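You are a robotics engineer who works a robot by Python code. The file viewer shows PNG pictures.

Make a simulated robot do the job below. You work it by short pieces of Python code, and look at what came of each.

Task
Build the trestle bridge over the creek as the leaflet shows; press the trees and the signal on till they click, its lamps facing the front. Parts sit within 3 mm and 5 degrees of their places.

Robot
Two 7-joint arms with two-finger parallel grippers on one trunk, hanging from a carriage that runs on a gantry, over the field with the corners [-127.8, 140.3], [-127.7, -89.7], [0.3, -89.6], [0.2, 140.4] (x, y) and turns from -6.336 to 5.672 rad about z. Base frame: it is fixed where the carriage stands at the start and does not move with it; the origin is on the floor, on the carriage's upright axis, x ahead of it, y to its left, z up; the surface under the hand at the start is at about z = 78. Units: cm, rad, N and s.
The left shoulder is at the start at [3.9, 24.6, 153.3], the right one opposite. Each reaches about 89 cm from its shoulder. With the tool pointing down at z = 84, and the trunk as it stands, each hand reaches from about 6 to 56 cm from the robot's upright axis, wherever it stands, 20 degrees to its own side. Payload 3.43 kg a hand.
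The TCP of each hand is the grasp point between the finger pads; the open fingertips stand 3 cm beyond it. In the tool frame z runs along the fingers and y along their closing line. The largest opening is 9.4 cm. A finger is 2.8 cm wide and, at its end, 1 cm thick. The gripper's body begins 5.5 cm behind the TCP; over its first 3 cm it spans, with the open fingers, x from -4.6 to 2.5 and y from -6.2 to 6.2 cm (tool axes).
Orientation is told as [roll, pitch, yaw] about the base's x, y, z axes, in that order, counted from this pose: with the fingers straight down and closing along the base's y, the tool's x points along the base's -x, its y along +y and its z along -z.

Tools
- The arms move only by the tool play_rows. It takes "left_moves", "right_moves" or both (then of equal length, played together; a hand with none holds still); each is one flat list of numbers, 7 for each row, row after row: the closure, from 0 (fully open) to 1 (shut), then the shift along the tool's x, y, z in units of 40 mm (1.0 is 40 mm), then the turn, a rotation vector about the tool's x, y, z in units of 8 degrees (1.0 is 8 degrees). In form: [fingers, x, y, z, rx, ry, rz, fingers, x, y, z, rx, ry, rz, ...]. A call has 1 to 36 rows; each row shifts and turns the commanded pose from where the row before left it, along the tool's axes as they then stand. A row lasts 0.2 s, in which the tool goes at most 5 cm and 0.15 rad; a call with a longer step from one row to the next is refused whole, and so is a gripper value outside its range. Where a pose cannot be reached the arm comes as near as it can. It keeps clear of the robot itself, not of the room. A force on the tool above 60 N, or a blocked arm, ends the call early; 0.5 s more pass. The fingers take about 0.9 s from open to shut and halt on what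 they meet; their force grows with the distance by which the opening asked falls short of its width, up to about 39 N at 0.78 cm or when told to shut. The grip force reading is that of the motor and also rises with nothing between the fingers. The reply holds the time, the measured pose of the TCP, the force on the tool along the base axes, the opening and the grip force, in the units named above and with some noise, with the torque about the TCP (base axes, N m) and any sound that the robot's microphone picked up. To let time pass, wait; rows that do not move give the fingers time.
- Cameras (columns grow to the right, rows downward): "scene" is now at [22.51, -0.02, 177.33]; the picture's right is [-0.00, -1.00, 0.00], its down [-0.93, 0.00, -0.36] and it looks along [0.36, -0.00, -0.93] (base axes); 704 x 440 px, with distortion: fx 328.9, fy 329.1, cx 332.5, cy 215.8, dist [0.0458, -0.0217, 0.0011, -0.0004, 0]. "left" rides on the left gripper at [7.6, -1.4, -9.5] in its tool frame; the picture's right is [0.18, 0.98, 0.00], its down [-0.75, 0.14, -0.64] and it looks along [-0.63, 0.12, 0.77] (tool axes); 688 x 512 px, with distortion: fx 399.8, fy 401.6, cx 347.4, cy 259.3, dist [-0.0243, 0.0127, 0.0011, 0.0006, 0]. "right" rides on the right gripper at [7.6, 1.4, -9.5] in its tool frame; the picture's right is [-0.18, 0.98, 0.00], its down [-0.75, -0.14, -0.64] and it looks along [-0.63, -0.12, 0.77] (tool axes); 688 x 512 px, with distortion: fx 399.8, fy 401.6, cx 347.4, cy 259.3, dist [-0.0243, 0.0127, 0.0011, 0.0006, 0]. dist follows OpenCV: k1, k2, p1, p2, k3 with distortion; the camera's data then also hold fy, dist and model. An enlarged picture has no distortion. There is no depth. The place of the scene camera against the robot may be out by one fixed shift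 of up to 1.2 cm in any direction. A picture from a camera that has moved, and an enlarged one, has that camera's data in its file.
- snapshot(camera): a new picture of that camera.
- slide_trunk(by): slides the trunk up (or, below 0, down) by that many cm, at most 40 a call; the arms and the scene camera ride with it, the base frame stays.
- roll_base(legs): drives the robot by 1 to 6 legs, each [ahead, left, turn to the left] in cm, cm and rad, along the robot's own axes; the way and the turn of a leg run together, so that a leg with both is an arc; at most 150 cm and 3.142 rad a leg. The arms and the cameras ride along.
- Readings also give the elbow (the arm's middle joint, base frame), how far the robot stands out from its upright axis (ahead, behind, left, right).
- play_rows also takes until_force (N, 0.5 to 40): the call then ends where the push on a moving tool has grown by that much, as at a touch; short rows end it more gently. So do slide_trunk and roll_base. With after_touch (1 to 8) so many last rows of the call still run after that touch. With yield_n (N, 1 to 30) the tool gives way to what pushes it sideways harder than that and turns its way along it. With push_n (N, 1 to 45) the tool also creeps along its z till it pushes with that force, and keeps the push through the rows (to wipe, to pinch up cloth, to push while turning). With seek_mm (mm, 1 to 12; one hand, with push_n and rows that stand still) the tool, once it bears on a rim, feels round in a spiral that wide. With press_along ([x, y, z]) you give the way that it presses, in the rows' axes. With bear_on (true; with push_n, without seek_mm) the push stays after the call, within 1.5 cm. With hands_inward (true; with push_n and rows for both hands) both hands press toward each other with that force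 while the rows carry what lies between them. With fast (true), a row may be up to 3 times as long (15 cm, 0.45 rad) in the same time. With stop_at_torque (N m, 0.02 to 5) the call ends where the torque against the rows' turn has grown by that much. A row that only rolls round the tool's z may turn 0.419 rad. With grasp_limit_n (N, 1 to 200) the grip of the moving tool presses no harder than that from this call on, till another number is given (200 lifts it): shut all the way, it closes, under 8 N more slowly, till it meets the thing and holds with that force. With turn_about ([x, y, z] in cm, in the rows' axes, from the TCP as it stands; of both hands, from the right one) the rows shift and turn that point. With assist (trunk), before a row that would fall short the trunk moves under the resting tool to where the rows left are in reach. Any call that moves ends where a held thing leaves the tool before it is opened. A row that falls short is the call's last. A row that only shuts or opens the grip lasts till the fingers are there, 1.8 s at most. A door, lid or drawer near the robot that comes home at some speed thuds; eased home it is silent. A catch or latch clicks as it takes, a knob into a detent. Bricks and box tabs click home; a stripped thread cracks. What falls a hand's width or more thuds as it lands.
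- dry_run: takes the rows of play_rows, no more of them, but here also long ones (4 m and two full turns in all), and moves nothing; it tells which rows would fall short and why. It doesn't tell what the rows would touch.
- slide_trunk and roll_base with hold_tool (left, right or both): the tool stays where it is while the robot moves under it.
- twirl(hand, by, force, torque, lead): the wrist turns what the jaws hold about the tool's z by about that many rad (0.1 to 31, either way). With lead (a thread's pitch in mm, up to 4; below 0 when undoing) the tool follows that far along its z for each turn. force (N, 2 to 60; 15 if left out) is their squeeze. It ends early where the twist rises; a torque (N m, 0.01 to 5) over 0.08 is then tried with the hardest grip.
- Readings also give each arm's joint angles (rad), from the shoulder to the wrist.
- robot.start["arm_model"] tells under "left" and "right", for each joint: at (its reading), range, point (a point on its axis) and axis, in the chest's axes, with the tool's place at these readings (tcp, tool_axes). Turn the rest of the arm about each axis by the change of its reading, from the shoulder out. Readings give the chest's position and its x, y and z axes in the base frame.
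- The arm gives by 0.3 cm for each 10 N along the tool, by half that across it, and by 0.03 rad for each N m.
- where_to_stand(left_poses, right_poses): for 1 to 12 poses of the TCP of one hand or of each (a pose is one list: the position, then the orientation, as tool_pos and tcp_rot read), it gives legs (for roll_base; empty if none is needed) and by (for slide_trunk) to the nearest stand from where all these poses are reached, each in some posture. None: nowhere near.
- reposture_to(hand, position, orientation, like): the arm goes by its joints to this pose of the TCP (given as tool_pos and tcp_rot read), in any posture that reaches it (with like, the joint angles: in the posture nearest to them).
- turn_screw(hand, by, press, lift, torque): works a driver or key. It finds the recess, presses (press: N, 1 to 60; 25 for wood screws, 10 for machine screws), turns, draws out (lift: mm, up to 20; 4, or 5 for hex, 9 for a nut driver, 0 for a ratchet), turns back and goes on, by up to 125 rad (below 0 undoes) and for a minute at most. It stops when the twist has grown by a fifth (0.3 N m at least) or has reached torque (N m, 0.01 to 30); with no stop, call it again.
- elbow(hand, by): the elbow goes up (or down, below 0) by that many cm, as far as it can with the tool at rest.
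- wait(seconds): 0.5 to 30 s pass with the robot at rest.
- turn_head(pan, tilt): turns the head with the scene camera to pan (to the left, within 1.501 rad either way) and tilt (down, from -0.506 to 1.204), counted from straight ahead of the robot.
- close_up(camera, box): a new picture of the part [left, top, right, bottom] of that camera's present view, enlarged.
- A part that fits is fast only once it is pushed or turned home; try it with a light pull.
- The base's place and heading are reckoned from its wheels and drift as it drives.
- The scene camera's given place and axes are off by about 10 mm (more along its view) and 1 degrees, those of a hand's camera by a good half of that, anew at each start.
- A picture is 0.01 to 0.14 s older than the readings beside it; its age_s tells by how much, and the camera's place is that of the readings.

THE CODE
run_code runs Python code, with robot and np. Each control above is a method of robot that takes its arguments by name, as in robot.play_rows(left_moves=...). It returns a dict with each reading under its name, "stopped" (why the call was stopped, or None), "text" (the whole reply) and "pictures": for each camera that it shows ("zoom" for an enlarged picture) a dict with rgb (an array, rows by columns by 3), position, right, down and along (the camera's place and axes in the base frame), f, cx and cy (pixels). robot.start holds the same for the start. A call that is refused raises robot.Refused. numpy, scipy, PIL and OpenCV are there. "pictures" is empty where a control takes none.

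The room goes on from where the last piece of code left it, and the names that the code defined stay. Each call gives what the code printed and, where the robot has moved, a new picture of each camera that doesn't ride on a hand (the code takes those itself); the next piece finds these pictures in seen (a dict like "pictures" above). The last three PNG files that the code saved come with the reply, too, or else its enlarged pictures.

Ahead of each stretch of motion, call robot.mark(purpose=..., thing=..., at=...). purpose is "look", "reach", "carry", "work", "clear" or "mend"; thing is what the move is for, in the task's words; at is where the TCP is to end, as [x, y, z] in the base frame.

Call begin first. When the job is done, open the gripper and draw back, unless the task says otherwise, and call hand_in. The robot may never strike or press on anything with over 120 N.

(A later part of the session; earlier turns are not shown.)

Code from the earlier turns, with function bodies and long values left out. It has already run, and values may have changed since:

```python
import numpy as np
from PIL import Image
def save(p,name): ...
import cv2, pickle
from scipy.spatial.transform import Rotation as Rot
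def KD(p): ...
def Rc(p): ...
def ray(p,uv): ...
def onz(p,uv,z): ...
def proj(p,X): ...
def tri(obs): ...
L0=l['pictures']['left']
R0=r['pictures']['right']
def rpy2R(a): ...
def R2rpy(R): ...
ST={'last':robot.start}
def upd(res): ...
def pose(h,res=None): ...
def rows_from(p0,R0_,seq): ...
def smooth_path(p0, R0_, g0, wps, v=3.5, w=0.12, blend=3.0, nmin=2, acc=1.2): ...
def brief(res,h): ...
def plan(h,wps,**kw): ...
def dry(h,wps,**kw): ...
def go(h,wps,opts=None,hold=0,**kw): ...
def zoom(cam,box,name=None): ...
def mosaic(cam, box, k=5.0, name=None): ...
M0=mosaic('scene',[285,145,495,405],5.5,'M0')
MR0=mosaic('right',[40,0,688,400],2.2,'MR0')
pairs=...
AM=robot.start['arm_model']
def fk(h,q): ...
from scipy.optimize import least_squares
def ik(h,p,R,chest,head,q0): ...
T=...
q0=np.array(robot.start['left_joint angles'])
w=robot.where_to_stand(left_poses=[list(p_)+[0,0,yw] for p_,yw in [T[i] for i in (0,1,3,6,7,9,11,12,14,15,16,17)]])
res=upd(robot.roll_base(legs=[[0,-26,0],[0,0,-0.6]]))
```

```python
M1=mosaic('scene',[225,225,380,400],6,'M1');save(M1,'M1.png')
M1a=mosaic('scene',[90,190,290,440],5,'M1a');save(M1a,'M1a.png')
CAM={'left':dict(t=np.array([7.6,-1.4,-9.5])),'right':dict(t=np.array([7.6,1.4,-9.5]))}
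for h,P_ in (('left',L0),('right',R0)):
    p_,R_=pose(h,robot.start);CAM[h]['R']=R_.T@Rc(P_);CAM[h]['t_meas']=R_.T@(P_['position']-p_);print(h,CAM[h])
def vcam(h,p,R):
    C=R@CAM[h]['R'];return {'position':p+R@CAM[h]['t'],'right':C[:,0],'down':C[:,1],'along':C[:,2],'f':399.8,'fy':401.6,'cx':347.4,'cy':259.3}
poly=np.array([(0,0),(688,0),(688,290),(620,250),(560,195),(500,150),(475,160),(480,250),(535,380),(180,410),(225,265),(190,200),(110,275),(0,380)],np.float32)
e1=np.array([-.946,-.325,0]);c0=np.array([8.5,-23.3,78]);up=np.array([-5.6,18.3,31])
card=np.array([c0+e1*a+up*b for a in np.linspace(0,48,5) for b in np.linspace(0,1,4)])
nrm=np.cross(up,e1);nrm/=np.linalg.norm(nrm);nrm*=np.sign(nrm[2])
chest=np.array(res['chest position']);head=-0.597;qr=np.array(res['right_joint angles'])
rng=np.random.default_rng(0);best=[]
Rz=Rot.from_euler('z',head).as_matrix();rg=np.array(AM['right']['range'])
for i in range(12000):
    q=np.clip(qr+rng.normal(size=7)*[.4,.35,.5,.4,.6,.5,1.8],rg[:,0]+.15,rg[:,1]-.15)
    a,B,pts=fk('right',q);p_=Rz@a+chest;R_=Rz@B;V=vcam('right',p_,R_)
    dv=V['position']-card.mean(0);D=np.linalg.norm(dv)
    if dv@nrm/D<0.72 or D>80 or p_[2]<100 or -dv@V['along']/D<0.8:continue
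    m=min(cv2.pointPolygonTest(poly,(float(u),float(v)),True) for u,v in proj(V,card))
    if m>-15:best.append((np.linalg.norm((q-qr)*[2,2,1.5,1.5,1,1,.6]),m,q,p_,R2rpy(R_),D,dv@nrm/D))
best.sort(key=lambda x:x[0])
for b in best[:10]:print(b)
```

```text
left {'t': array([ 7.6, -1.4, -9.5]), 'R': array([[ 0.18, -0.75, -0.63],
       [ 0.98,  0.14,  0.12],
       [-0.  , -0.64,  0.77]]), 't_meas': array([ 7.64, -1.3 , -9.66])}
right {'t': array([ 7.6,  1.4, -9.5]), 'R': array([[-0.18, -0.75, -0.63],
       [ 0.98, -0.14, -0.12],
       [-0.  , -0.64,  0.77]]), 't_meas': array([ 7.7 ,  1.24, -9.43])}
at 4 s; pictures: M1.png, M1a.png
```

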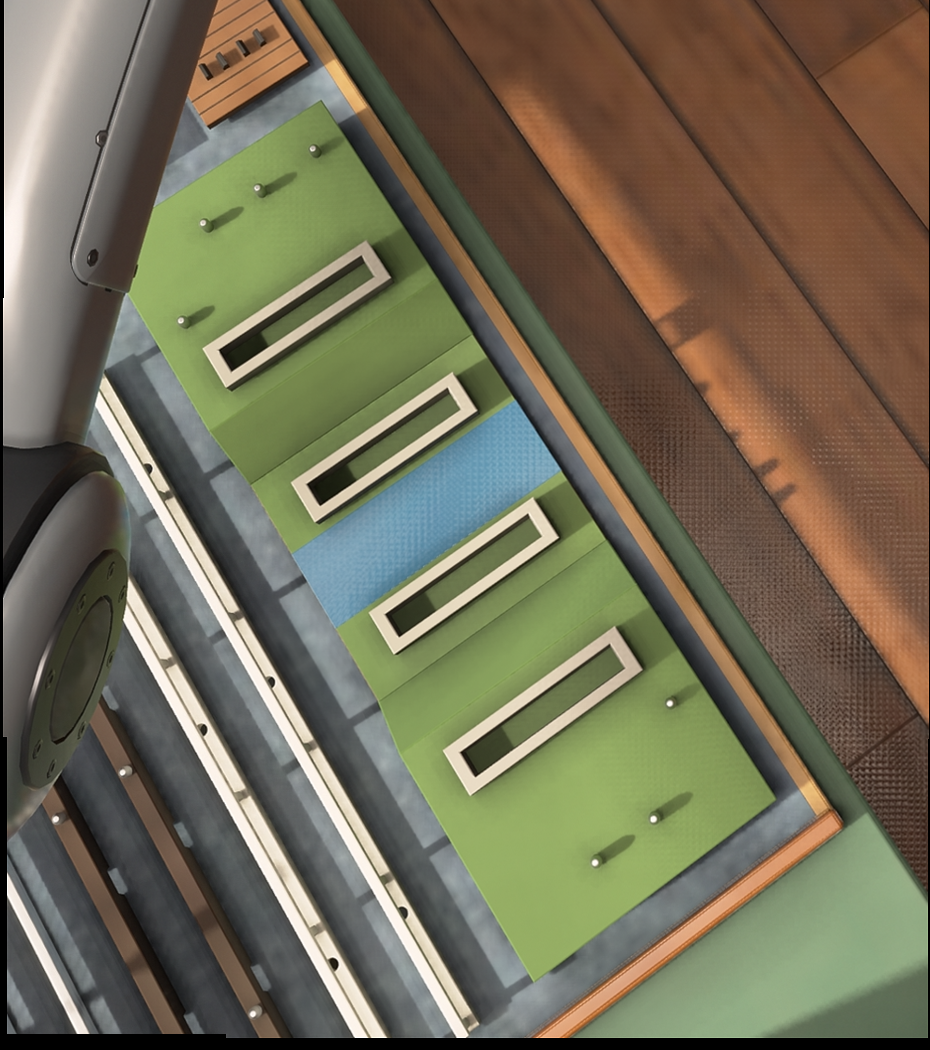

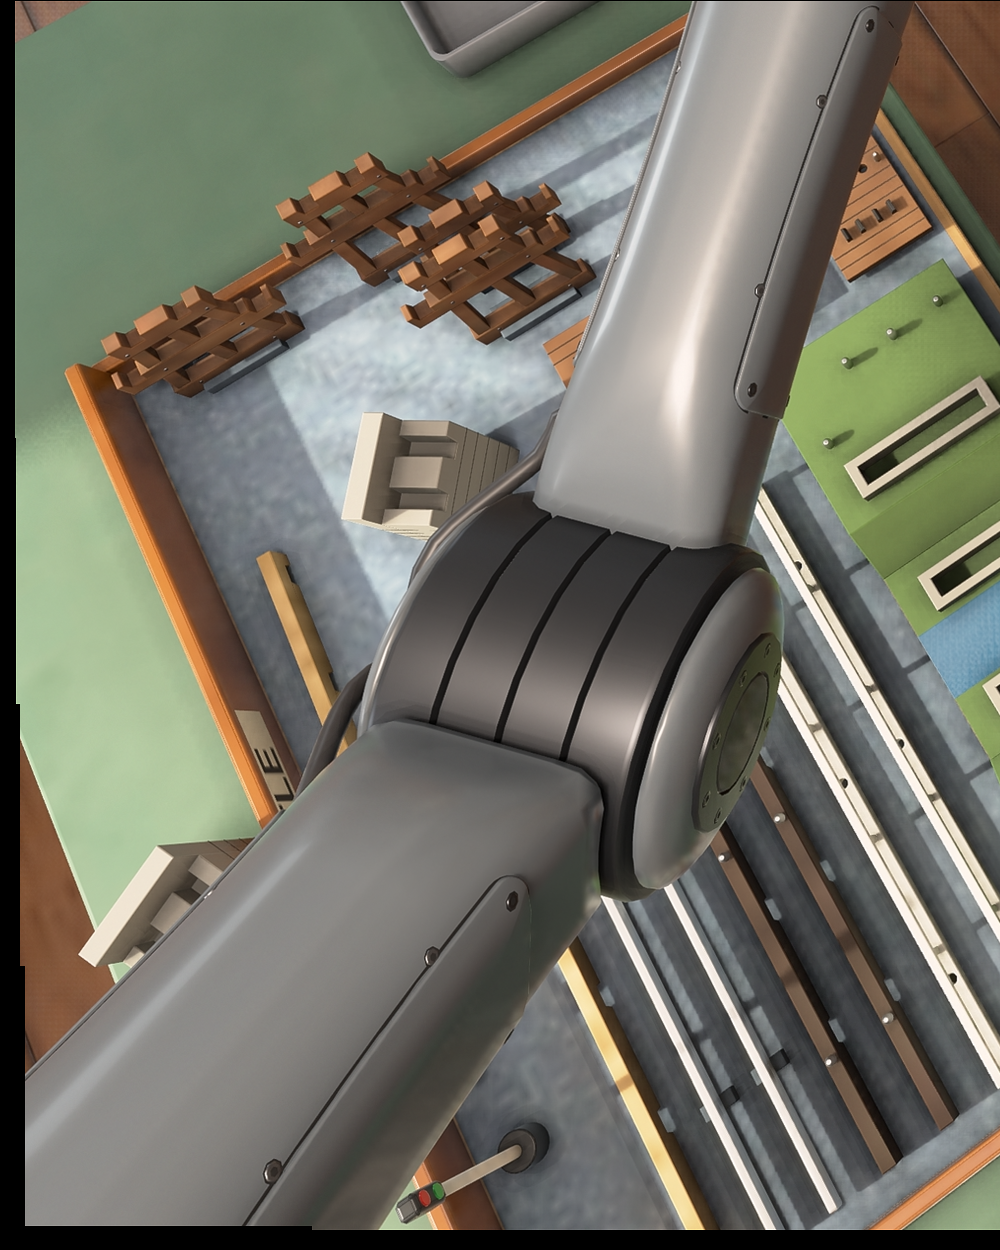

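```python
for i in range(3):
    s_=robot.snapshot(camera='right')['pictures']['right'];print(s_['position'].tolist(),s_['along'].tolist())
def viewscore(p_,R_):
    V=vcam('right',p_,R_);dv=V['position']-card.mean(0);D=np.linalg.norm(dv)
    uv=proj(V,card);m=np.array([cv2.pointPolygonTest(poly,(float(u),float(v)),True) for u,v in uv])
    return m,D,dv@nrm/D
out=[]
for x in (0,10,18):
  for y in (-58,-68,-78):
    for zz in (105,113,121):
      for yw in (1.9,2.2,2.5):
        for pt in (-0.3,-0.5,-0.7):
            R_=rpy2R([0,pt,yw]);p_=np.array([x,y,zz],float);m,D,cs=viewscore(p_,R_)
            if m.min()>-25 and cs>.75:out.append((m.min(),p_,yw,pt,D,cs))
print(len(out))
out.sort(key=lambda x:-x[0])
for o in out[:25]:
    q,e,pts=ik('right',o[1],rpy2R([0,o[3],o[2]]),chest,head,qr+[0,.4,0,-.3,0,0,2.5*np.sign(1)]);print(o,q,round(e,2),pts[3])
```

```text
[4.44, -51.15, 117.98] [0.4555, -0.4526, -0.7666]
[4.44, -51.15, 117.98] [0.4555, -0.4526, -0.7666]
[4.44, -51.15, 117.98] [0.4555, -0.4526, -0.7666]
29
(np.float64(15.573321171411536), array([ 18., -78., 121.]), 2.2, -0.7, np.float64(83.60444934163289), np.float64(0.9632722607863943)) [ 0.19  0.05  0.18  1.76  0.27 -2.01  3.  ] 15.9 [ -4.07 -55.96 120.74]
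(np.float64(4.422691293531228), array([ 18., -78., 113.]), 2.2, -0.7, np.float64(81.09121289029113), np.float64(0.9413245880736998)) [ 0.29  0.07  0.17  1.43  0.27 -2.01  3.  ] 11.38 [ -1.77 -58.17 121.86]
(np.float64(-1.8140260573612452), array([ 18., -78., 121.]), 2.2, -0.5, np.float64(83.80969275190184), np.float64(0.9685915268044352)) [ 0.15  0.07  0.16  1.87  0.3  -2.01  3.  ] 12.59 [ -5.56 -55.54 120.39]
(np.float64(-3.772616593360198), array([ 18., -78., 105.]), 2.2, -0.7, np.float64(79.30867333601906), np.float64(0.9095153805683928)) [ 0.94  0.08 -0.21  0.03  1.35 -2.01  1.98] 1.57 [ 12.34 -66.87 135.93]
(np.float64(-8.024043806879186), array([ 10., -68., 121.]), 2.2, -0.5, np.float64(72.2596144337933), np.float64(0.9814124655077231)) [-0.32  0.    0.12  2.36  0.36 -2.01  3.  ] 12.7 [-17.14 -44.83 120.19]
(np.float64(-8.208226430119353), array([ 18., -78., 113.]), 2.2, -0.5, np.float64(81.07385642274038), np.float64(0.9494634559312484)) [ 0.2   0.08  0.15  1.62  0.31 -2.01  3.  ] 8.29 [ -4.3  -56.58 120.84]
(np.float64(-9.532409458283949), array([ 10., -68., 113.]), 2.2, -0.7, np.float64(68.95679345640842), np.float64(0.9581692731499971)) [-0.24 -0.03  0.15  2.06  0.31 -2.01  3.  ] 12.14 [-14.33 -45.48 119.68]
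(np.float64(-9.608510095483215), array([ 10., -68., 113.]), 2.2, -0.5, np.float64(69.06777449872989), np.float64(0.9659467455487091)) [-0.25  0.01  0.11  2.12  0.37 -2.01  3.  ] 8.78 [-15.56 -46.25 119.78]
(np.float64(-11.470243789197358), array([ 10., -68., 105.]), 2.2, -0.7, np.float64(66.8514788324883), np.float64(0.9255081171973546)) [-0.13 -0.01  0.15  1.75  0.31 -2.01  3.  ] 7.93 [-11.53 -48.07 119.34]
(np.float64(-12.547826566526247), array([ 10., -68., 121.]), 2.2, -0.7, np.float64(71.89546929736886), np.float64(0.9774325936032158)) [-0.31 -0.04  0.15  2.31  0.31 -2.01  3.  ] 16.09 [-16.25 -43.69 120.17]
(np.float64(-12.867084277684016), array([ 10., -68., 121.]), 2.2, -0.3, np.float64(72.22265488317787), np.float64(0.9844244012176244)) [-0.32  0.07  0.08  2.4   0.43 -2.01  3.  ] 9.37 [-18.41 -46.67 120.3 ]
(np.float64(-13.138933006531037), array([ 10., -78., 121.]), 2.2, -0.5, np.float64(80.2522518838526), np.float64(0.9839627940455284)) [-0.06  0.04  0.31  2.1   0.16 -2.01  3.  ] 12.85 [-10.99 -51.24 119.42]
(np.float64(-17.39643892839785), array([ 10., -78., 121.]), 2.2, -0.3, np.float64(80.10236409681575), np.float64(0.9880668106878052)) [-0.07  0.05  0.31  2.16  0.17 -2.01  3.  ] 9.4 [-11.41 -51.13 119.41]
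(np.float64(-17.82674661444073), array([ 10., -78., 121.]), 2.2, -0.7, np.float64(79.99618843808668), np.float64(0.9790681304552351)) [-0.04  0.04  0.32  2.03  0.14 -2.01  3.  ] 16.29 [-10.56 -51.6  119.44]
(np.float64(-18.0516655526338), array([ 10., -78., 113.]), 2.2, -0.5, np.float64(77.3907586764483), np.float64(0.9660654180415383)) [-0.01  0.06  0.3   1.86  0.17 -2.01  3.  ] 8.72 [ -9.93 -52.48 119.53]
(np.float64(-18.36614586801475), array([ 18., -68., 121.]), 2.5, -0.7, np.float64(75.8557553466502), np.float64(0.9424530889791033)) [-0.08  0.04 -0.03  2.08  0.2  -2.01  3.  ] 16.36 [-10.79 -50.06 119.35]
(np.float64(-18.453073362187478), array([ 18., -68., 121.]), 2.2, -0.7, np.float64(75.88986948588523), np.float64(0.9551354322545411)) [-0.08 -0.03  0.03  2.08  0.44 -2.01  3.  ] 16.39 [ -9.56 -48.19 119.34]
(np.float64(-19.623113618008237), array([  0., -78., 121.]), 1.9, -0.7, np.float64(76.6160872403459), np.float64(0.9874270207973315)) [-0.2  -0.08  0.58  2.21  0.17 -2.01  3.  ] 16.26 [-13.38 -45.69 119.57]
(np.float64(-19.709578429973497), array([ 10., -78., 105.]), 2.2, -0.7, np.float64(75.49537655528049), np.float64(0.9261538008078072)) [ 0.15  0.1   0.29  1.4   0.16 -2.01  3.  ] 7.33 [ -6.21 -56.63 120.54]
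(np.float64(-19.841982186338768), array([ 10., -58., 121.]), 2.2, -0.7, np.float64(64.33138305956079), np.float64(0.9672453541386344)) [-0.53 -0.01 -0.1   2.48  0.55 -2.01  3.  ] 15.02 [-22.2  -40.   122.58]
(np.float64(-21.935609515599012), array([ 18., -78., 105.]), 2.2, -0.5, np.float64(79.05615593577805), np.float64(0.9205604381417535)) [ 0.29  0.09  0.13  1.32  0.32 -2.01  3.  ] 3.42 [ -2.08 -58.45 121.87]
(np.float64(-21.981744965979274), array([ 18., -78., 121.]), 2.2, -0.3, np.float64(83.60109374676969), np.float64(0.9731764507725933)) [ 0.12  0.1   0.12  1.96  0.34 -2.01  3.  ] 9.26 [ -6.93 -55.74 120.25]
(np.float64(-22.314489588651213), array([ 10., -78., 105.]), 2.2, -0.5, np.float64(75.27439886577103), np.float64(0.9374215183090027)) [ 0.07  0.08  0.28  1.58  0.18 -2.01  3.  ] 4.25 [ -8.05 -54.66 119.94]
(np.float64(-22.884146696920308), array([  0., -68., 121.]), 2.2, -0.7, np.float64(67.90483247986978), np.float64(0.9941533204472974)) [-0.54 -0.14  0.35  2.5   0.08 -2.01  3.  ] 14.85 [-20.78 -37.48 122.89]
(np.float64(-23.18426801281445), array([ 10., -78., 113.]), 2.2, -0.7, np.float64(77.36582593705528), np.float64(0.9580589801905648)) [ 0.03  0.06  0.3   1.76  0.15 -2.01  3.  ] 12.07 [ -9.02 -53.37 119.67]
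at 4 s; pictures: none, as the robot has not moved
```

```python
def fkb(h,q,chest,head):
    Rz=Rot.from_euler('z',head).as_matrix();a,B,pts=fk(h,q);return Rz@a+chest,Rz@B,pts@Rz.T+chest
def cost(q):
    p_,R_,pts=fkb('right',q,chest,head);m,D,cs=viewscore(p_,R_)
    return np.r_[np.minimum(m-10,0)*0.15,max(0,0.85-cs)*40,max(0,D-68)*0.2,(q-qr)*[1,1,.8,.8,.5,.5,.3],max(0,98-p_[2]),max(0,q[3]-2.2)*20]
rg=np.array(AM['right']['range']);sol=[]
for i in range(14):
    q0=np.clip(np.array([.1,.4,0,1.5,.5,-1.8,2.5])+rng.normal(size=7)*[.3,.3,.4,.3,.4,.2,.3],rg[:,0]+.15,rg[:,1]-.15)
    s=least_squares(cost,q0,bounds=(rg[:,0]+.1,rg[:,1]-.1),diff_step=1e-3,max_nfev=60);sol.append((s.cost,s.x))
sol.sort(key=lambda x:x[0])
for c_,q in sol[:6]:
    p_,R_,pts=fkb('right',q,chest,head);m,D,cs=viewscore(p_,R_);print(round(c_,2),q,p_,R2rpy(R_),'elb',pts[3],'m',round(m.min()),round(D),round(cs,2))
```

```text
3.43 [ 0.77  0.1   0.68  0.13  0.58 -1.91  1.67] [ 21.86 -68.94  97.74] [-1.16 -0.12  3.09] elb [  7.24 -67.13 130.96] m 10 73 0.84
3.64 [ 0.79 -0.08 -0.23  0.18  0.78 -1.91  2.81] [ 22.26 -69.7   97.96] [ 0.38 -0.77  2.03] elb [ 12.83 -60.64 131.7 ] m 8 74 0.84
3.83 [ 0.73  0.13  0.86  0.19 -0.06 -1.91  2.26] [ 22.46 -70.28  97.7 ] [-1.15 -0.13  3.1 ] elb [  5.41 -67.49 129.9 ] m 10 75 0.84
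3.85 [ 0.77 -0.01 -0.04  0.25  0.64 -1.91  2.69] [ 22.17 -71.6   97.73] [ 0.01 -0.84  2.33] elb [ 11.07 -62.74 131.14] m 9 76 0.84
4.65 [ 0.46  0.69  0.84  0.13  0.24 -1.91  2.4 ] [-16.06 -86.72  97.64] [-0.6  -0.8   2.21] elb [-13.19 -75.19 132.16] m 8 77 0.84
5.06 [ 0.43  0.66  0.84  0.24  0.12 -1.91  2.58] [-15.49 -88.27  97.47] [-0.45 -0.8   2.12] elb [-12.81 -74.4  131.16] m 10 79 0.84
at 4 s; pictures: none, as the robot has not moved
```

```python
def cost(q):
    p_,R_,pts=fkb('right',q,chest,head);m,D,cs=viewscore(p_,R_)
    return np.r_[np.minimum(m-3,0)*0.1,max(0,0.82-cs)*40,max(0,D-72)*0.2,(q-qr)*[1,1,.8,.8,.5,.5,.3],max(0,94-p_[2]),max(0,0.7-q[3])*20]
sol=[]
for i in range(14):
    q0=np.clip(np.array([.5,.3,0,1.0,.5,-1.8,2.5])+rng.normal(size=7)*[.3,.3,.4,.2,.4,.2,.3],rg[:,0]+.15,rg[:,1]-.15)
    s=least_squares(cost,q0,bounds=(rg[:,0]+.06,rg[:,1]-.06),diff_step=1e-3,max_nfev=60);sol.append((s.cost,s.x))
sol.sort(key=lambda x:x[0])
for c_,q in sol[:8]:
    p_,R_,pts=fkb('right',q,chest,head);m,D,cs=viewscore(p_,R_);print(round(c_,2),q,p_,R2rpy(R_),'elb',pts[3],'m',round(m.min()),(m<0).sum(),round(D),round(cs,2))
```

```text
1.78 [ 0.14  0.41  0.83  0.78  0.4  -1.95  2.59] [-17.81 -84.42  93.89] [-0.08 -0.73  1.74] elb [-14.11 -65.14 123.77] m 2 0 75 0.82
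1.78 [ 0.14  0.41  0.83  0.78  0.4  -1.95  2.59] [-17.81 -84.42  93.89] [-0.08 -0.73  1.74] elb [-14.11 -65.14 123.77] m 2 0 75 0.82
1.78 [ 0.14  0.41  0.83  0.78  0.4  -1.95  2.59] [-17.81 -84.42  93.89] [-0.08 -0.73  1.74] elb [-14.11 -65.14 123.76] m 2 0 75 0.82
1.78 [ 0.14  0.41  0.83  0.78  0.4  -1.95  2.59] [-17.81 -84.42  93.89] [-0.08 -0.73  1.74] elb [-14.11 -65.14 123.76] m 2 0 75 0.82
1.78 [ 0.14  0.41  0.83  0.78  0.4  -1.95  2.59] [-17.81 -84.42  93.89] [-0.08 -0.73  1.74] elb [-14.11 -65.14 123.76] m 2 0 75 0.82
1.99 [ 0.51 -0.08 -0.05  0.78  0.32 -1.95  2.94] [ 26.88 -67.32  97.51] [-0.1  -0.65  2.53] elb [  7.01 -57.2  125.46] m 0 2 75 0.82
1.99 [ 0.51 -0.08 -0.05  0.78  0.32 -1.95  2.94] [ 26.89 -67.32  97.51] [-0.1  -0.65  2.53] elb [  7.01 -57.2  125.47] m 0 2 75 0.82
2.13 [ 0.48  0.11  0.1   0.7   0.35 -1.95  2.94] [ 15.33 -76.47  94.79] [ 0.06 -0.74  2.18] elb [  2.33 -62.28 124.93] m -1 2 76 0.85
at 4 s; pictures: none, as the robot has not moved
```

```python
qt=sol[5][1];p_,R_,_=fkb('right',qt,chest,head)
for t in np.linspace(0,1,6):print(fkb('right',qr+(qt-qr)*t,chest,head)[0])
robot.mark(purpose='look',thing='leaflet',at=p_.tolist())
res=upd(robot.reposture_to(hand='right',position=p_.tolist(),orientation=R2rpy(R_).tolist(),like=qt.tolist()));brief(res,'right');print(res['right_joint angles'])
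RL=robot.snapshot(camera='right')['pictures']['right'];save(RL,'r.png')
```

```text
[ 10.16 -56.62 108.71]
[ 13.48 -60.33 103.02]
[ 16.9  -63.53  99.04]
[ 20.38 -65.87  96.81]
[ 23.78 -67.15  96.32]
[ 26.88 -67.32  97.51]
right pos [ 26.83 -67.37  97.53] rot [-0.097, -0.65, 2.53] F [-0.4, -0.1, 0.3] M [-0.04, -0.06, -0.03] w 9.39 gf 0.1 elb [7.28, -57.52, 125.56] stop None
[0.527, -0.077, -0.079, 0.75, 0.417, -1.944, 2.864]
at 7 s; pictures: scene, r.png
```

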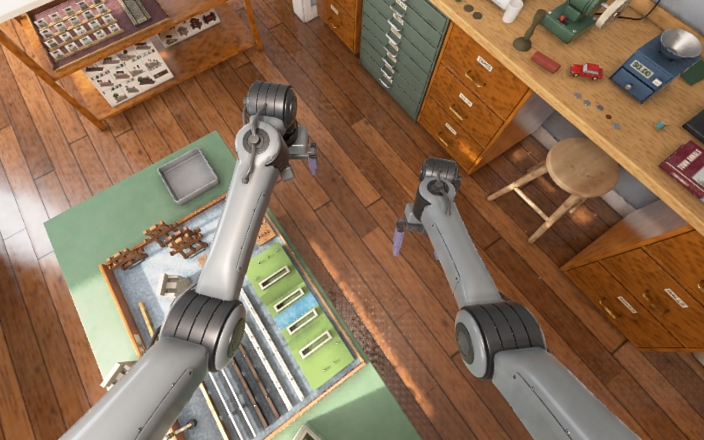

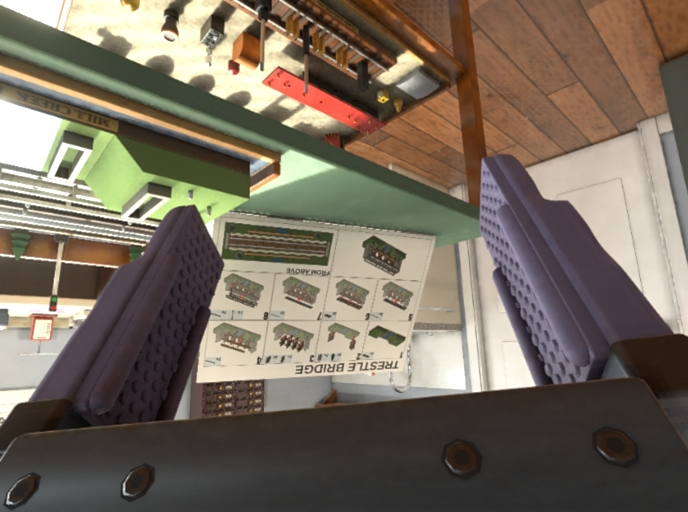

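```python
ML=mosaic('right',[190,200,445,395],6,'ML')
src=(np.array([[407,366],[196,382],[219,213],[437,236]],np.float32)-[190,200])*6
Hh=cv2.getPerspectiveTransform(src.astype(np.float32),np.array([[20,20],[2380,20],[2380,1700],[20,1700]],np.float32))
im=cv2.warpPerspective(ML['rgb'],Hh,(2400,1720),flags=cv2.INTER_CUBIC)
Image.fromarray(im[100:1200,:1250]).save('a.png');Image.fromarray(im[100:1200,1150:]).save('b.png');Image.fromarray(im[1100:]).resize((1920,496)).save('c.png')
```

```text
at 7 s; pictures: a.png, b.png, c.png
```

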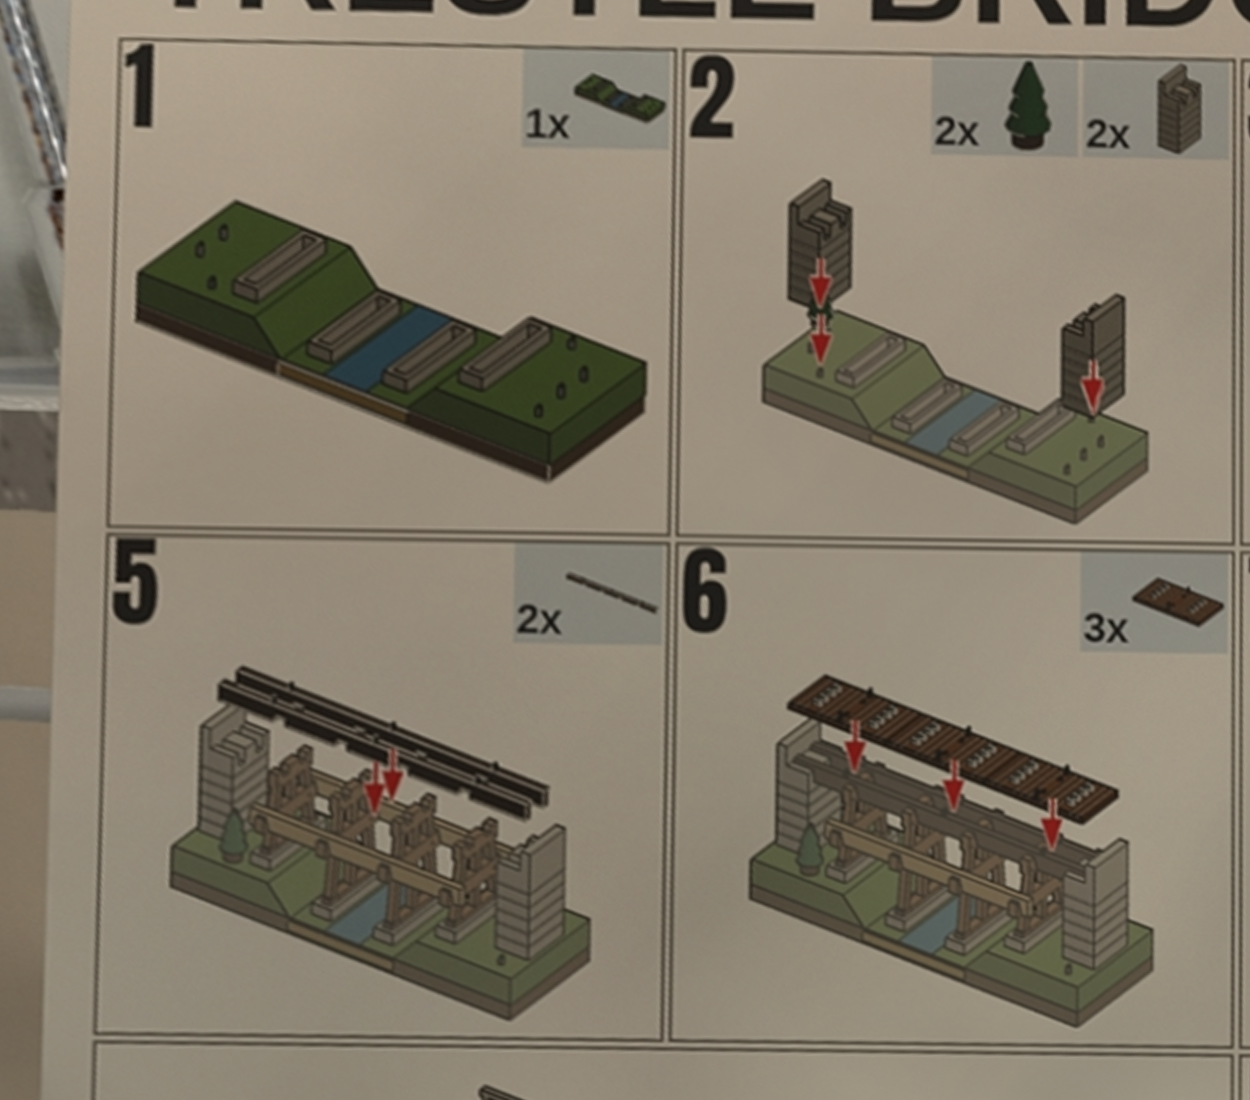

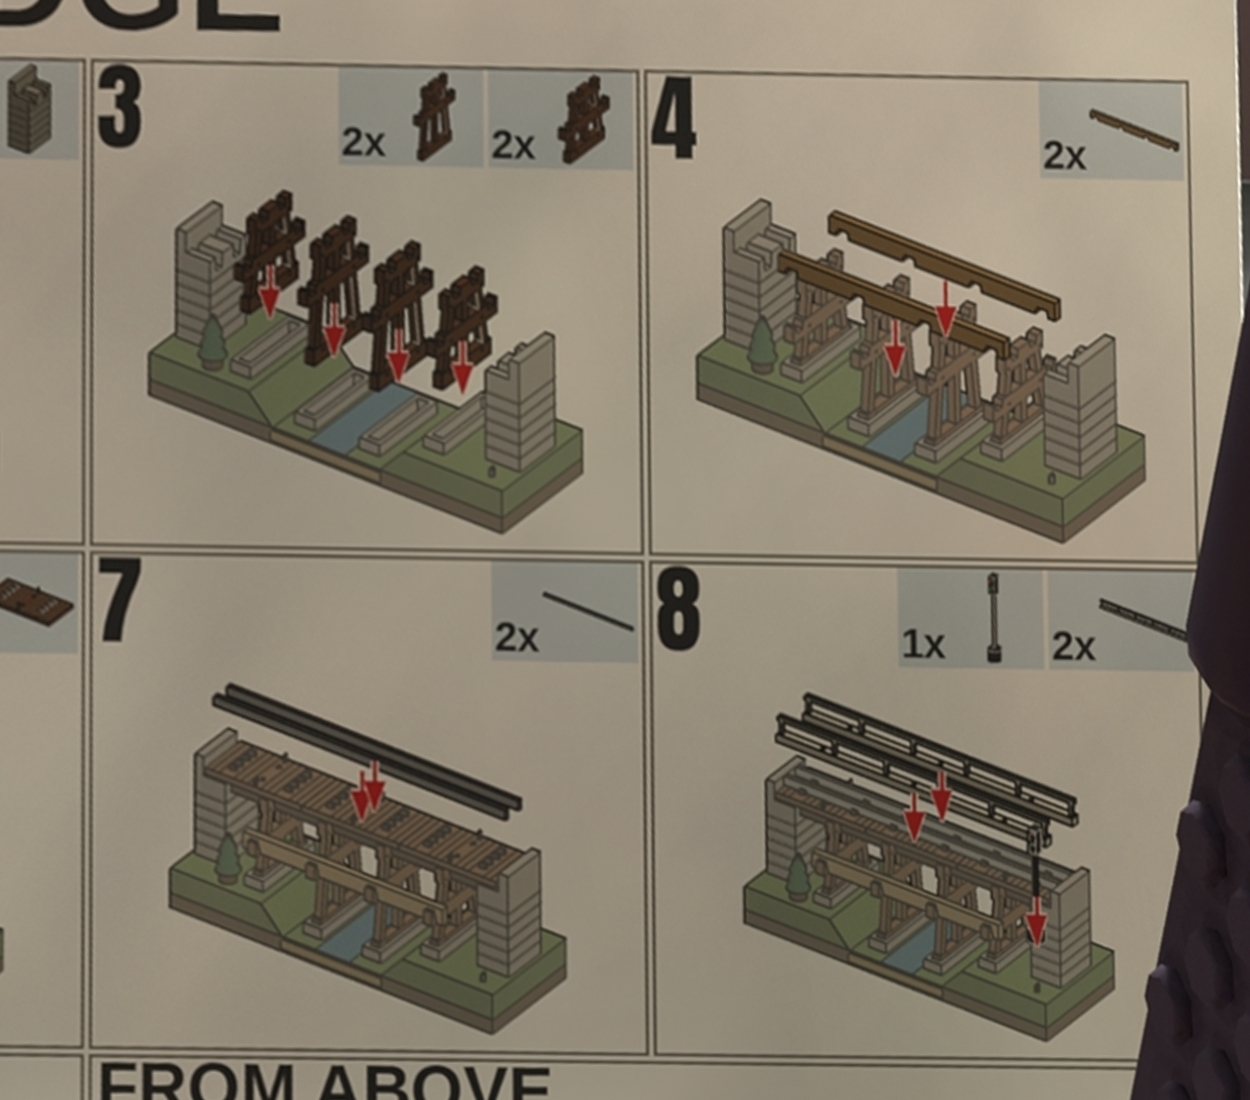

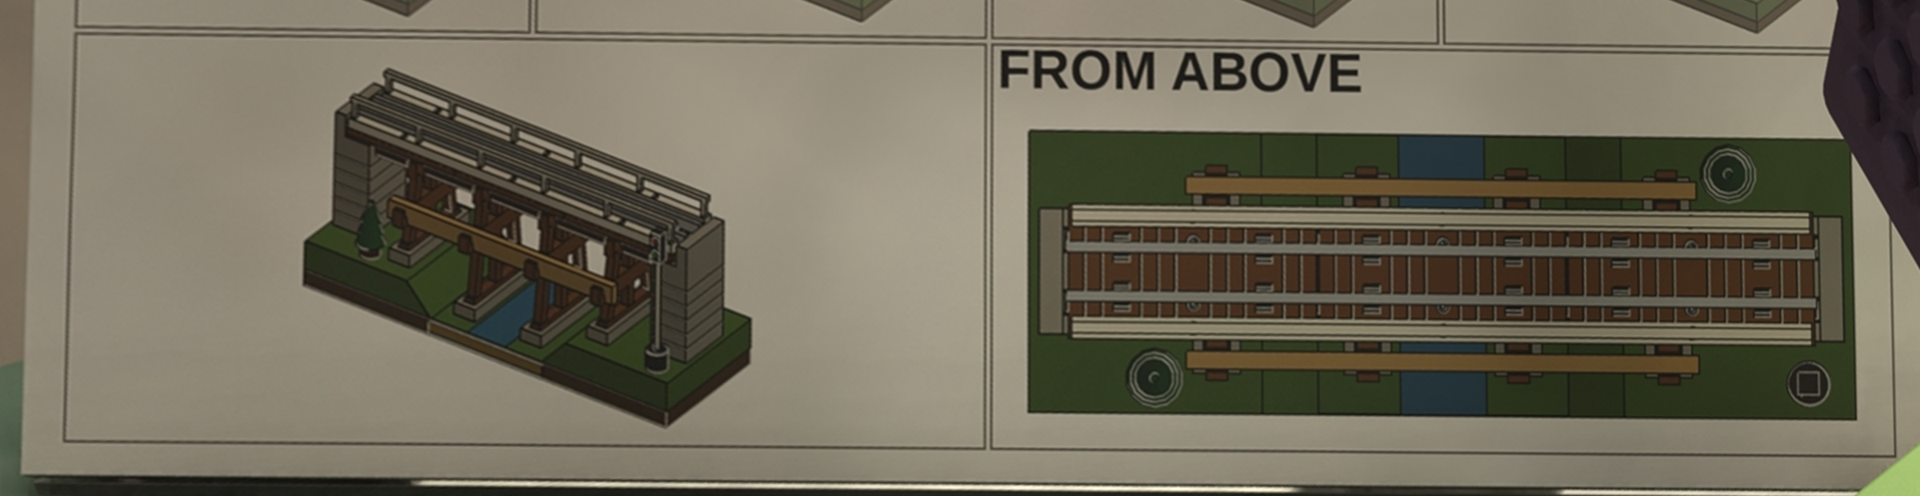

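```python
Rh=Rot.from_euler('z',head).as_matrix()
def dryseq(h,seq):
    p,R=pose(h);return robot.dry_run(**{h+'_moves':rows_from(p,R,seq)})['text']
for xy in ([0,0],[8,0]):
    seq=[];Rt=rpy2R([0,0,head])
    for a in ([45,10,100],[30,8,90],[18,4,84],[xy[0],xy[1],84]):seq.append((Rh@np.array([a[0],a[1],0])+[chest[0],chest[1],a[2]],Rt,0))
    for zz in range(87,125,3):seq.append((Rh@np.array([xy[0],xy[1],0])+[chest[0],chest[1],zz],Rt,0))
    print(xy,dryseq('left',seq))
# fingers level, pointing at the axis from the left-front
seq=[];Rt=rpy2R([0,-1.57,head-1.5])
for a,pt,yw in (([45,15,100],-.5,-.5),([25,15,100],-1.0,-1.0),([5,0,100],-1.57,-1.5)):seq.append((Rh@np.array([a[0],a[1],0])+[chest[0],chest[1],a[2]],rpy2R([0,pt,head+yw]),0))
for zz in range(103,150,3):seq.append((Rh@np.array([5,0,0])+[chest[0],chest[1],zz],Rt,0))
print(dryseq('left',seq))
```

```text
[0, 0] left hand would fall short: row 14, 15, 16, 17 (row 14: joint 6 at its end (1 is at the shoulder); short by 0.5 cm and 0.0 rad; no clear posture reaches the last pose from here; with assist the robot looks for a place from which the rows are in reach)
[8, 0] left hand would fall short: row 14, 15, 16, 17 (row 14: joint 6 at its end (1 is at the shoulder); short by 0.4 cm and 0.0 rad; no clear posture reaches the last pose from here; with assist the robot looks for a place from which the rows are in reach)
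left hand would fall short: row 12, 13, 14, 15, 16, 17, 18, 19 (row 12: joint 4 at its end (1 is at the shoulder); short by 0.5 cm and 0.0 rad; no clear posture reaches the last pose from here; with assist the robot looks for a place from which the rows are in reach)
at 7 s; pictures: scene
```

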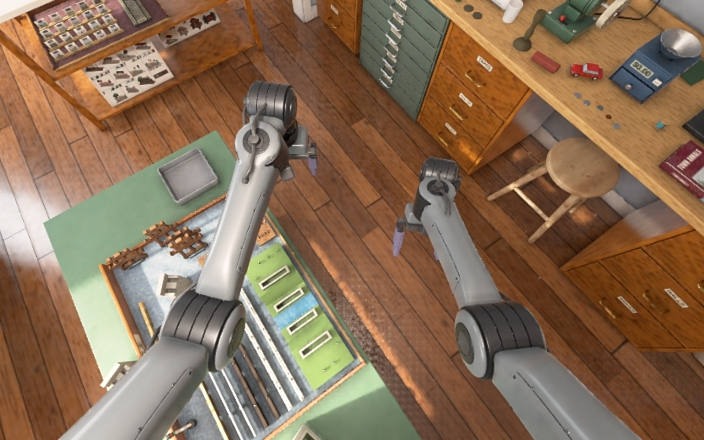

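```python
STATE={}
def keep(cam,box,k,name):
    V=mosaic(cam,box,k,name); V['cam']=cam; V['res']=ST['last']; return V
MR1=keep('right',[0,0,300,330],4,'MR1');save(MR1,'a.png')
ML1=keep('left',[0,0,688,330],2,'ML1');save(ML1,'b.png')
ch2=chest-[0,0,14]
box=np.array([[x,y,zz] for x in np.linspace(13,52,9) for y in (-42,-33) for zz in (81,86,91,96)],float)
qr=np.array(res['right_joint angles'])
def cost(q):
    p_,R_,pts=fkb('right',q,ch2,head);V=vcam('right',p_,R_)
    m=np.array([cv2.pointPolygonTest(poly,(float(u),float(v)),True) for u,v in proj(V,box)])
    c=V['position'];dv=c-[33,-37,88];el=np.degrees(np.arcsin(dv[2]/np.linalg.norm(dv)))
    return np.r_[np.minimum(m-5,0)*0.1,(c[0]-33)*0.3,(el-20)*0.2,(np.linalg.norm(dv)-42)*0.2,(q-qr)*.5,max(0,0.6-q[3])*20,max(0,p_[1]+62)]
sol=[]
for i in range(10):
    q0=np.clip(np.array([.6,.2,0,1.0,.5,-1.3,2.0])+rng.normal(size=7)*[.2,.2,.3,.2,.4,.2,.3],rg[:,0]+.15,rg[:,1]-.15)
    s=least_squares(cost,q0,bounds=(rg[:,0]+.1,rg[:,1]-.1),diff_step=1e-3,max_nfev=60);sol.append((s.cost,s.x))
sol.sort(key=lambda x:x[0])
for c_,q in sol[:5]:
    p_,R_,pts=fkb('right',q,ch2,head);V=vcam('right',p_,R_);m=np.array([cv2.pointPolygonTest(poly,(float(u),float(v)),True) for u,v in proj(V,box)]);print(round(c_,2),q,p_,R2rpy(R_),'cam',V['position'],'elb',pts[3],round(m.min()),(m<0).sum())
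```

```text
4.99 [ 0.84 -0.09  1.17  0.59  0.17 -1.91  2.09] [ 35.26 -75.1   92.83] [-1.19  0.2   2.72] cam [ 37.81 -86.52  96.47] elb [ 11.08 -63.33 117.54] 2 0
4.99 [ 0.84 -0.09  1.17  0.59  0.17 -1.91  2.09] [ 35.26 -75.1   92.83] [-1.19  0.2   2.72] cam [ 37.81 -86.52  96.47] elb [ 11.08 -63.33 117.54] 2 0
4.99 [ 0.84 -0.09  1.17  0.59  0.17 -1.91  2.1 ] [ 35.26 -75.1   92.83] [-1.19  0.2   2.72] cam [ 37.81 -86.51  96.47] elb [ 11.08 -63.33 117.53] 2 0
4.99 [ 0.84 -0.09  1.17  0.59  0.17 -1.91  2.1 ] [ 35.27 -75.1   92.83] [-1.19  0.2   2.72] cam [ 37.81 -86.51  96.47] elb [ 11.07 -63.33 117.53] 2 0
5.57 [ 0.87 -0.08  0.7   0.59  0.66 -1.91  2.42] [ 36.29 -75.91  94.73] [-0.86 -0.39  2.47] cam [ 38.24 -87.85  96.58] elb [ 12.59 -63.41 119.2 ] 2 0
at 7 s; pictures: a.png, b.png
```

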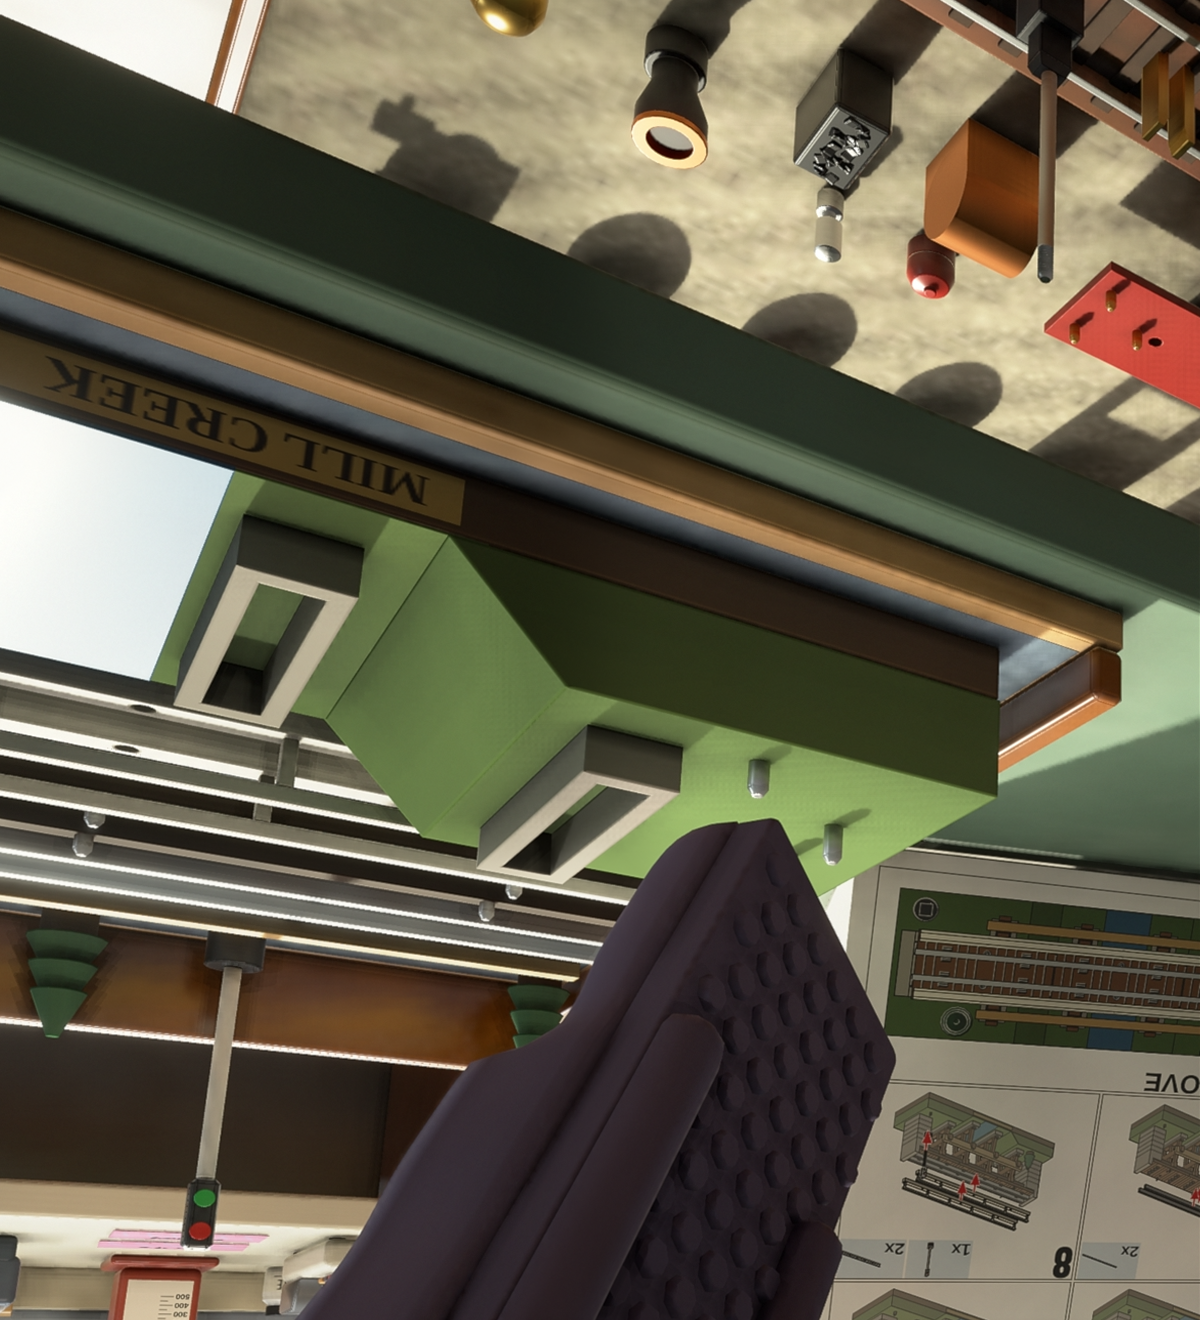

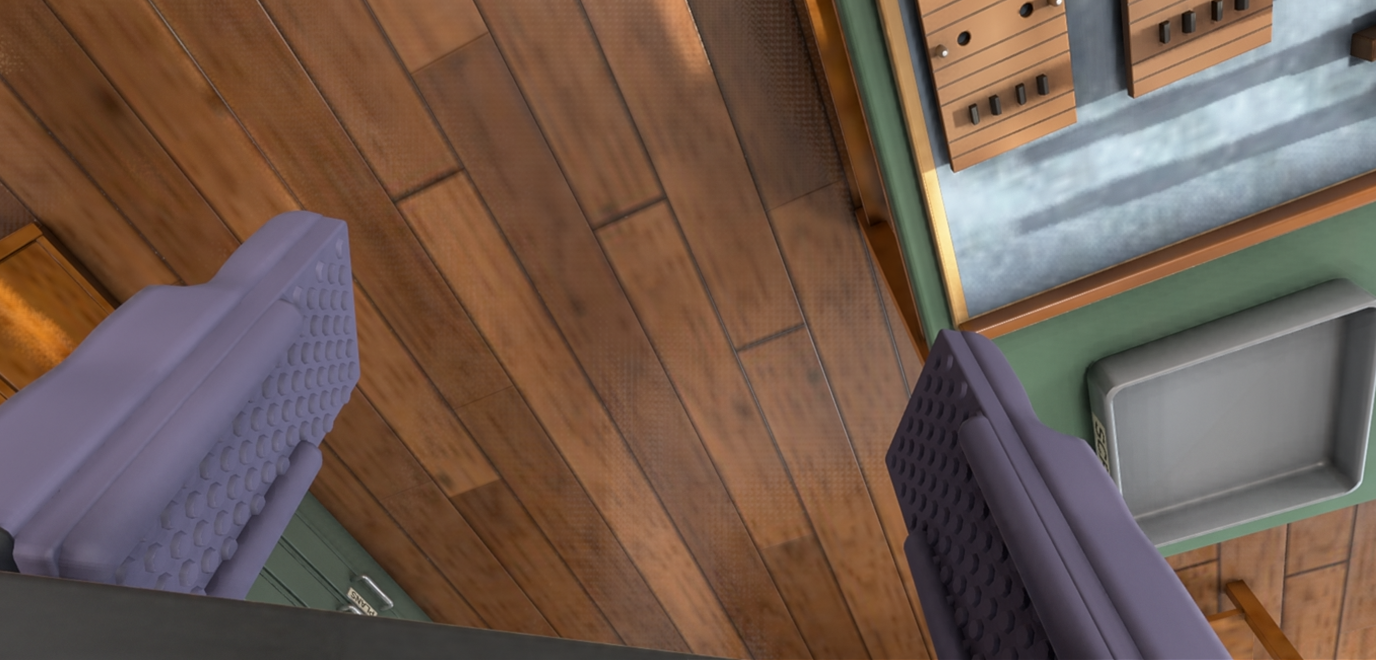

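```python
box=np.array([[x,y,zz] for x in np.linspace(13,52,9) for y in (-41,-34) for zz in (83,87,91,95)],float)
def cost(q):
    p_,R_,pts=fkb('right',q,ch2,head);V=vcam('right',p_,R_)
    m=np.array([cv2.pointPolygonTest(poly,(float(u),float(v)),True) for u,v in proj(V,box)])
    c=V['position'];dv=c-[33,-37,88];el=np.degrees(np.arcsin(dv[2]/np.linalg.norm(dv)))
    return np.r_[np.minimum(m-5,0)*0.06,(c[0]-33)*0.3,(el-20)*0.4,(np.linalg.norm(dv)-42)*0.2,(q-qr)*.5,max(0,0.7-q[3])*20,max(0,p_[1]+62)]
sol=[]
for i in range(14):
    q0=np.clip(np.array([.6,.5,0.3,1.0,.5,-1.3,2.0])+rng.normal(size=7)*[.2,.4,.5,.2,.5,.2,.3],rg[:,0]+.15,rg[:,1]-.15)
    s=least_squares(cost,q0,bounds=(rg[:,0]+.1,rg[:,1]-.1),diff_step=1e-3,max_nfev=60);sol.append((s.cost,s.x))
sol.sort(key=lambda x:x[0])
for c_,q in sol[:8]:
    p_,R_,pts=fkb('right',q,ch2,head);V=vcam('right',p_,R_);m=np.array([cv2.pointPolygonTest(poly,(float(u),float(v)),True) for u,v in proj(V,box)]);print(round(c_,2),q,p_,R2rpy(R_),'cam',V['position'],'elb',pts[3],round(m.min()),(m<0).sum())
```

```text
1.15 [ 0.43  0.56 -1.02  1.23  1.18 -0.17  2.06] [ 31.96 -92.21 106.72] [ 1.86 -0.23 -2.6 ] cam [ 33.16 -80.42 103.66] elb [ -7.72 -69.63 112.67] 0 1
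3.05 [ 1.24  0.57 -2.02  1.26  0.96 -1.77  1.49] [ 32.04 -94.11 109.69] [ 0.87 -1.35 -2.52] cam [ 35.4  -83.87 103.87] elb [  3.73 -77.51 128.22] -10 4
3.54 [ 1.15  0.46 -1.96  1.06  1.35 -1.71  1.08] [ 33.01 -94.51 109.27] [ 0.83 -1.35 -2.47] cam [ 36.2  -84.18 103.51] elb [  5.84 -75.   125.3 ] -9 3
5.65 [ 0.9   0.7  -0.99  1.26 -0.24 -1.33  1.64] [  33.05 -101.94  108.58] [-0.14 -1.01 -1.34] cam [ 32.98 -89.79 107.05] elb [ -2.84 -77.87 123.61] -12 3
7.3 [ 0.9  -0.14  1.16  0.69  0.05 -1.91  2.13] [ 38.64 -76.49  97.09] [-1.11  0.35  2.77] cam [ 41.09 -87.22 102.46] elb [ 13.1  -62.42 119.09] -4 3
7.3 [ 0.9  -0.14  1.16  0.69  0.05 -1.91  2.13] [ 38.64 -76.49  97.09] [-1.11  0.35  2.77] cam [ 41.09 -87.22 102.46] elb [ 13.1  -62.42 119.09] -4 3
7.3 [ 0.9  -0.14  1.16  0.69  0.04 -1.91  2.13] [ 38.65 -76.49  97.09] [-1.11  0.35  2.77] cam [ 41.09 -87.22 102.46] elb [ 13.09 -62.42 119.09] -4 3
7.96 [ 0.91 -0.06  0.28  0.7   0.88 -1.91  2.73] [ 38.42 -80.31 100.38] [-0.39 -0.4   2.05] cam [ 38.85 -91.63 105.03] elb [ 13.69 -63.8  120.85] -11 5
at 7 s; pictures: none, as the robot has not moved
```

```python
def cost(q):
    p_,R_,pts=fkb('right',q,ch2,head);V=vcam('right',p_,R_)
    m=np.array([cv2.pointPolygonTest(poly,(float(u),float(v)),True) for u,v in proj(V,box)])
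    c=V['position'];dv=c-[33,-37,88];el=np.degrees(np.arcsin(dv[2]/np.linalg.norm(dv)))
    return np.r_[np.clip(m-5,-200,0)*0.06,(c[0]-33)*0.12,(el-19)*0.3,(np.linalg.norm(dv)-42)*0.15,(q-qr)*.5,max(0,0.8-q[3])*20,max(0,p_[1]+60),max(0,0.7+dv@V['along']/np.linalg.norm(dv))*100]
sol=[]
for i in range(14):
    q0=np.clip(np.array([.5,.2,0.3,1.1,.3,-1.7,2.0])+rng.normal(size=7)*[.2,.2,.4,.2,.4,.1,.3],rg[:,0]+.15,rg[:,1]-.15)
    s=least_squares(cost,q0,bounds=(rg[:,0]+.1,rg[:,1]-.1),diff_step=1e-3,max_nfev=60);sol.append((s.cost,s.x))
sol.sort(key=lambda x:x[0])
for c_,q in sol[:8]:
    p_,R_,pts=fkb('right',q,ch2,head);V=vcam('right',p_,R_);m=np.array([cv2.pointPolygonTest(poly,(float(u),float(v)),True) for u,v in proj(V,box)]);print(round(c_,2),q,p_,R2rpy(R_),'cam',V['position'],'elb',pts[3],round(m.min()),(m<0).sum())
```

```text
2.21 [ 0.82 -0.28  0.68  0.79  0.06 -1.91  2.7 ] [ 42.51 -68.79  97.51] [-0.81 -0.13  2.81] cam [ 47.77 -78.91 101.97] elb [ 14.91 -57.14 118.41] -4 1
2.21 [ 0.82 -0.28  0.68  0.79  0.06 -1.91  2.7 ] [ 42.51 -68.8   97.51] [-0.81 -0.13  2.81] cam [ 47.76 -78.92 101.98] elb [ 14.91 -57.14 118.41] -4 1
2.21 [ 0.82 -0.28  0.68  0.79  0.06 -1.91  2.7 ] [ 42.51 -68.79  97.51] [-0.81 -0.13  2.81] cam [ 47.77 -78.91 101.97] elb [ 14.91 -57.14 118.41] -4 1
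2.21 [ 0.82 -0.28  0.68  0.79  0.06 -1.91  2.7 ] [ 42.52 -68.78  97.51] [-0.81 -0.13  2.81] cam [ 47.77 -78.9  101.97] elb [ 14.91 -57.13 118.41] -4 1
2.21 [ 0.82 -0.28  0.68  0.79  0.06 -1.91  2.7 ] [ 42.52 -68.78  97.51] [-0.81 -0.13  2.81] cam [ 47.77 -78.9  101.97] elb [ 14.91 -57.13 118.41] -4 1
2.21 [ 0.82 -0.28  0.68  0.79  0.06 -1.91  2.7 ] [ 42.52 -68.78  97.51] [-0.81 -0.13  2.81] cam [ 47.77 -78.9  101.97] elb [ 14.91 -57.13 118.41] -4 1
2.21 [ 0.82 -0.28  0.68  0.79  0.06 -1.91  2.7 ] [ 42.52 -68.78  97.51] [-0.81 -0.13  2.81] cam [ 47.77 -78.9  101.97] elb [ 14.91 -57.13 118.41] -4 1
2.21 [ 0.82 -0.28  0.68  0.79  0.05 -1.91  2.7 ] [ 42.51 -68.8   97.51] [-0.81 -0.13  2.81] cam [ 47.76 -78.92 101.97] elb [ 14.91 -57.14 118.41] -4 1
at 7 s; pictures: none, as the robot has not moved
```

```python
qt=sol[0][1];p_,R_,_=fkb('right',qt,ch2,head)
robot.mark(purpose='reach',thing='working height for the bridge parts',at=[55.8,-50.4,99.3])
res=upd(robot.slide_trunk(by=-14));brief(res,'left');brief(res,'right');print(res['chest position'])
ML2=keep('left',[300,0,688,330],3,'ML2')
robot.mark(purpose='look',thing='side view of the pegs and sockets of the bridge',at=p_.tolist())
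res=upd(robot.reposture_to(hand='right',position=p_.tolist(),orientation=R2rpy(R_).tolist(),like=qt.tolist()));brief(res,'right');print(res['right_joint angles'],res['chest position'])
RV=robot.snapshot(camera='right')['pictures']['right'];save(RV,'r.png')
```

```text
left pos [ 55.97 -50.51  99.36] rot [0.001, -0.001, -0.596] F [0.7, 0.4, 0.8] M [0.02, 0.01, 0.0] w 9.4 gf 0.2 elb [31.71, -23.8, 113.06] stop None
right pos [ 26.91 -67.35  83.57] rot [-0.101, -0.649, 2.532] F [0.1, 1.0, -0.6] M [0.01, -0.02, -0.03] w 9.39 gf 0.0 elb [7.2, -57.36, 111.81] stop None
[-0.07, -26.2, 139.43]
right pos [ 42.56 -68.84  97.66] rot [-0.813, -0.127, 2.812] F [0.0, -0.1, -0.3] M [-0.03, -0.02, 0.04] w 9.39 gf 0.0 elb [14.79, -57.41, 118.53] stop None
[0.826, -0.265, 0.62, 0.768, 0.239, -1.906, 2.546] [-0.09, -25.97, 139.2]
at 11 s; pictures: scene, r.png
```

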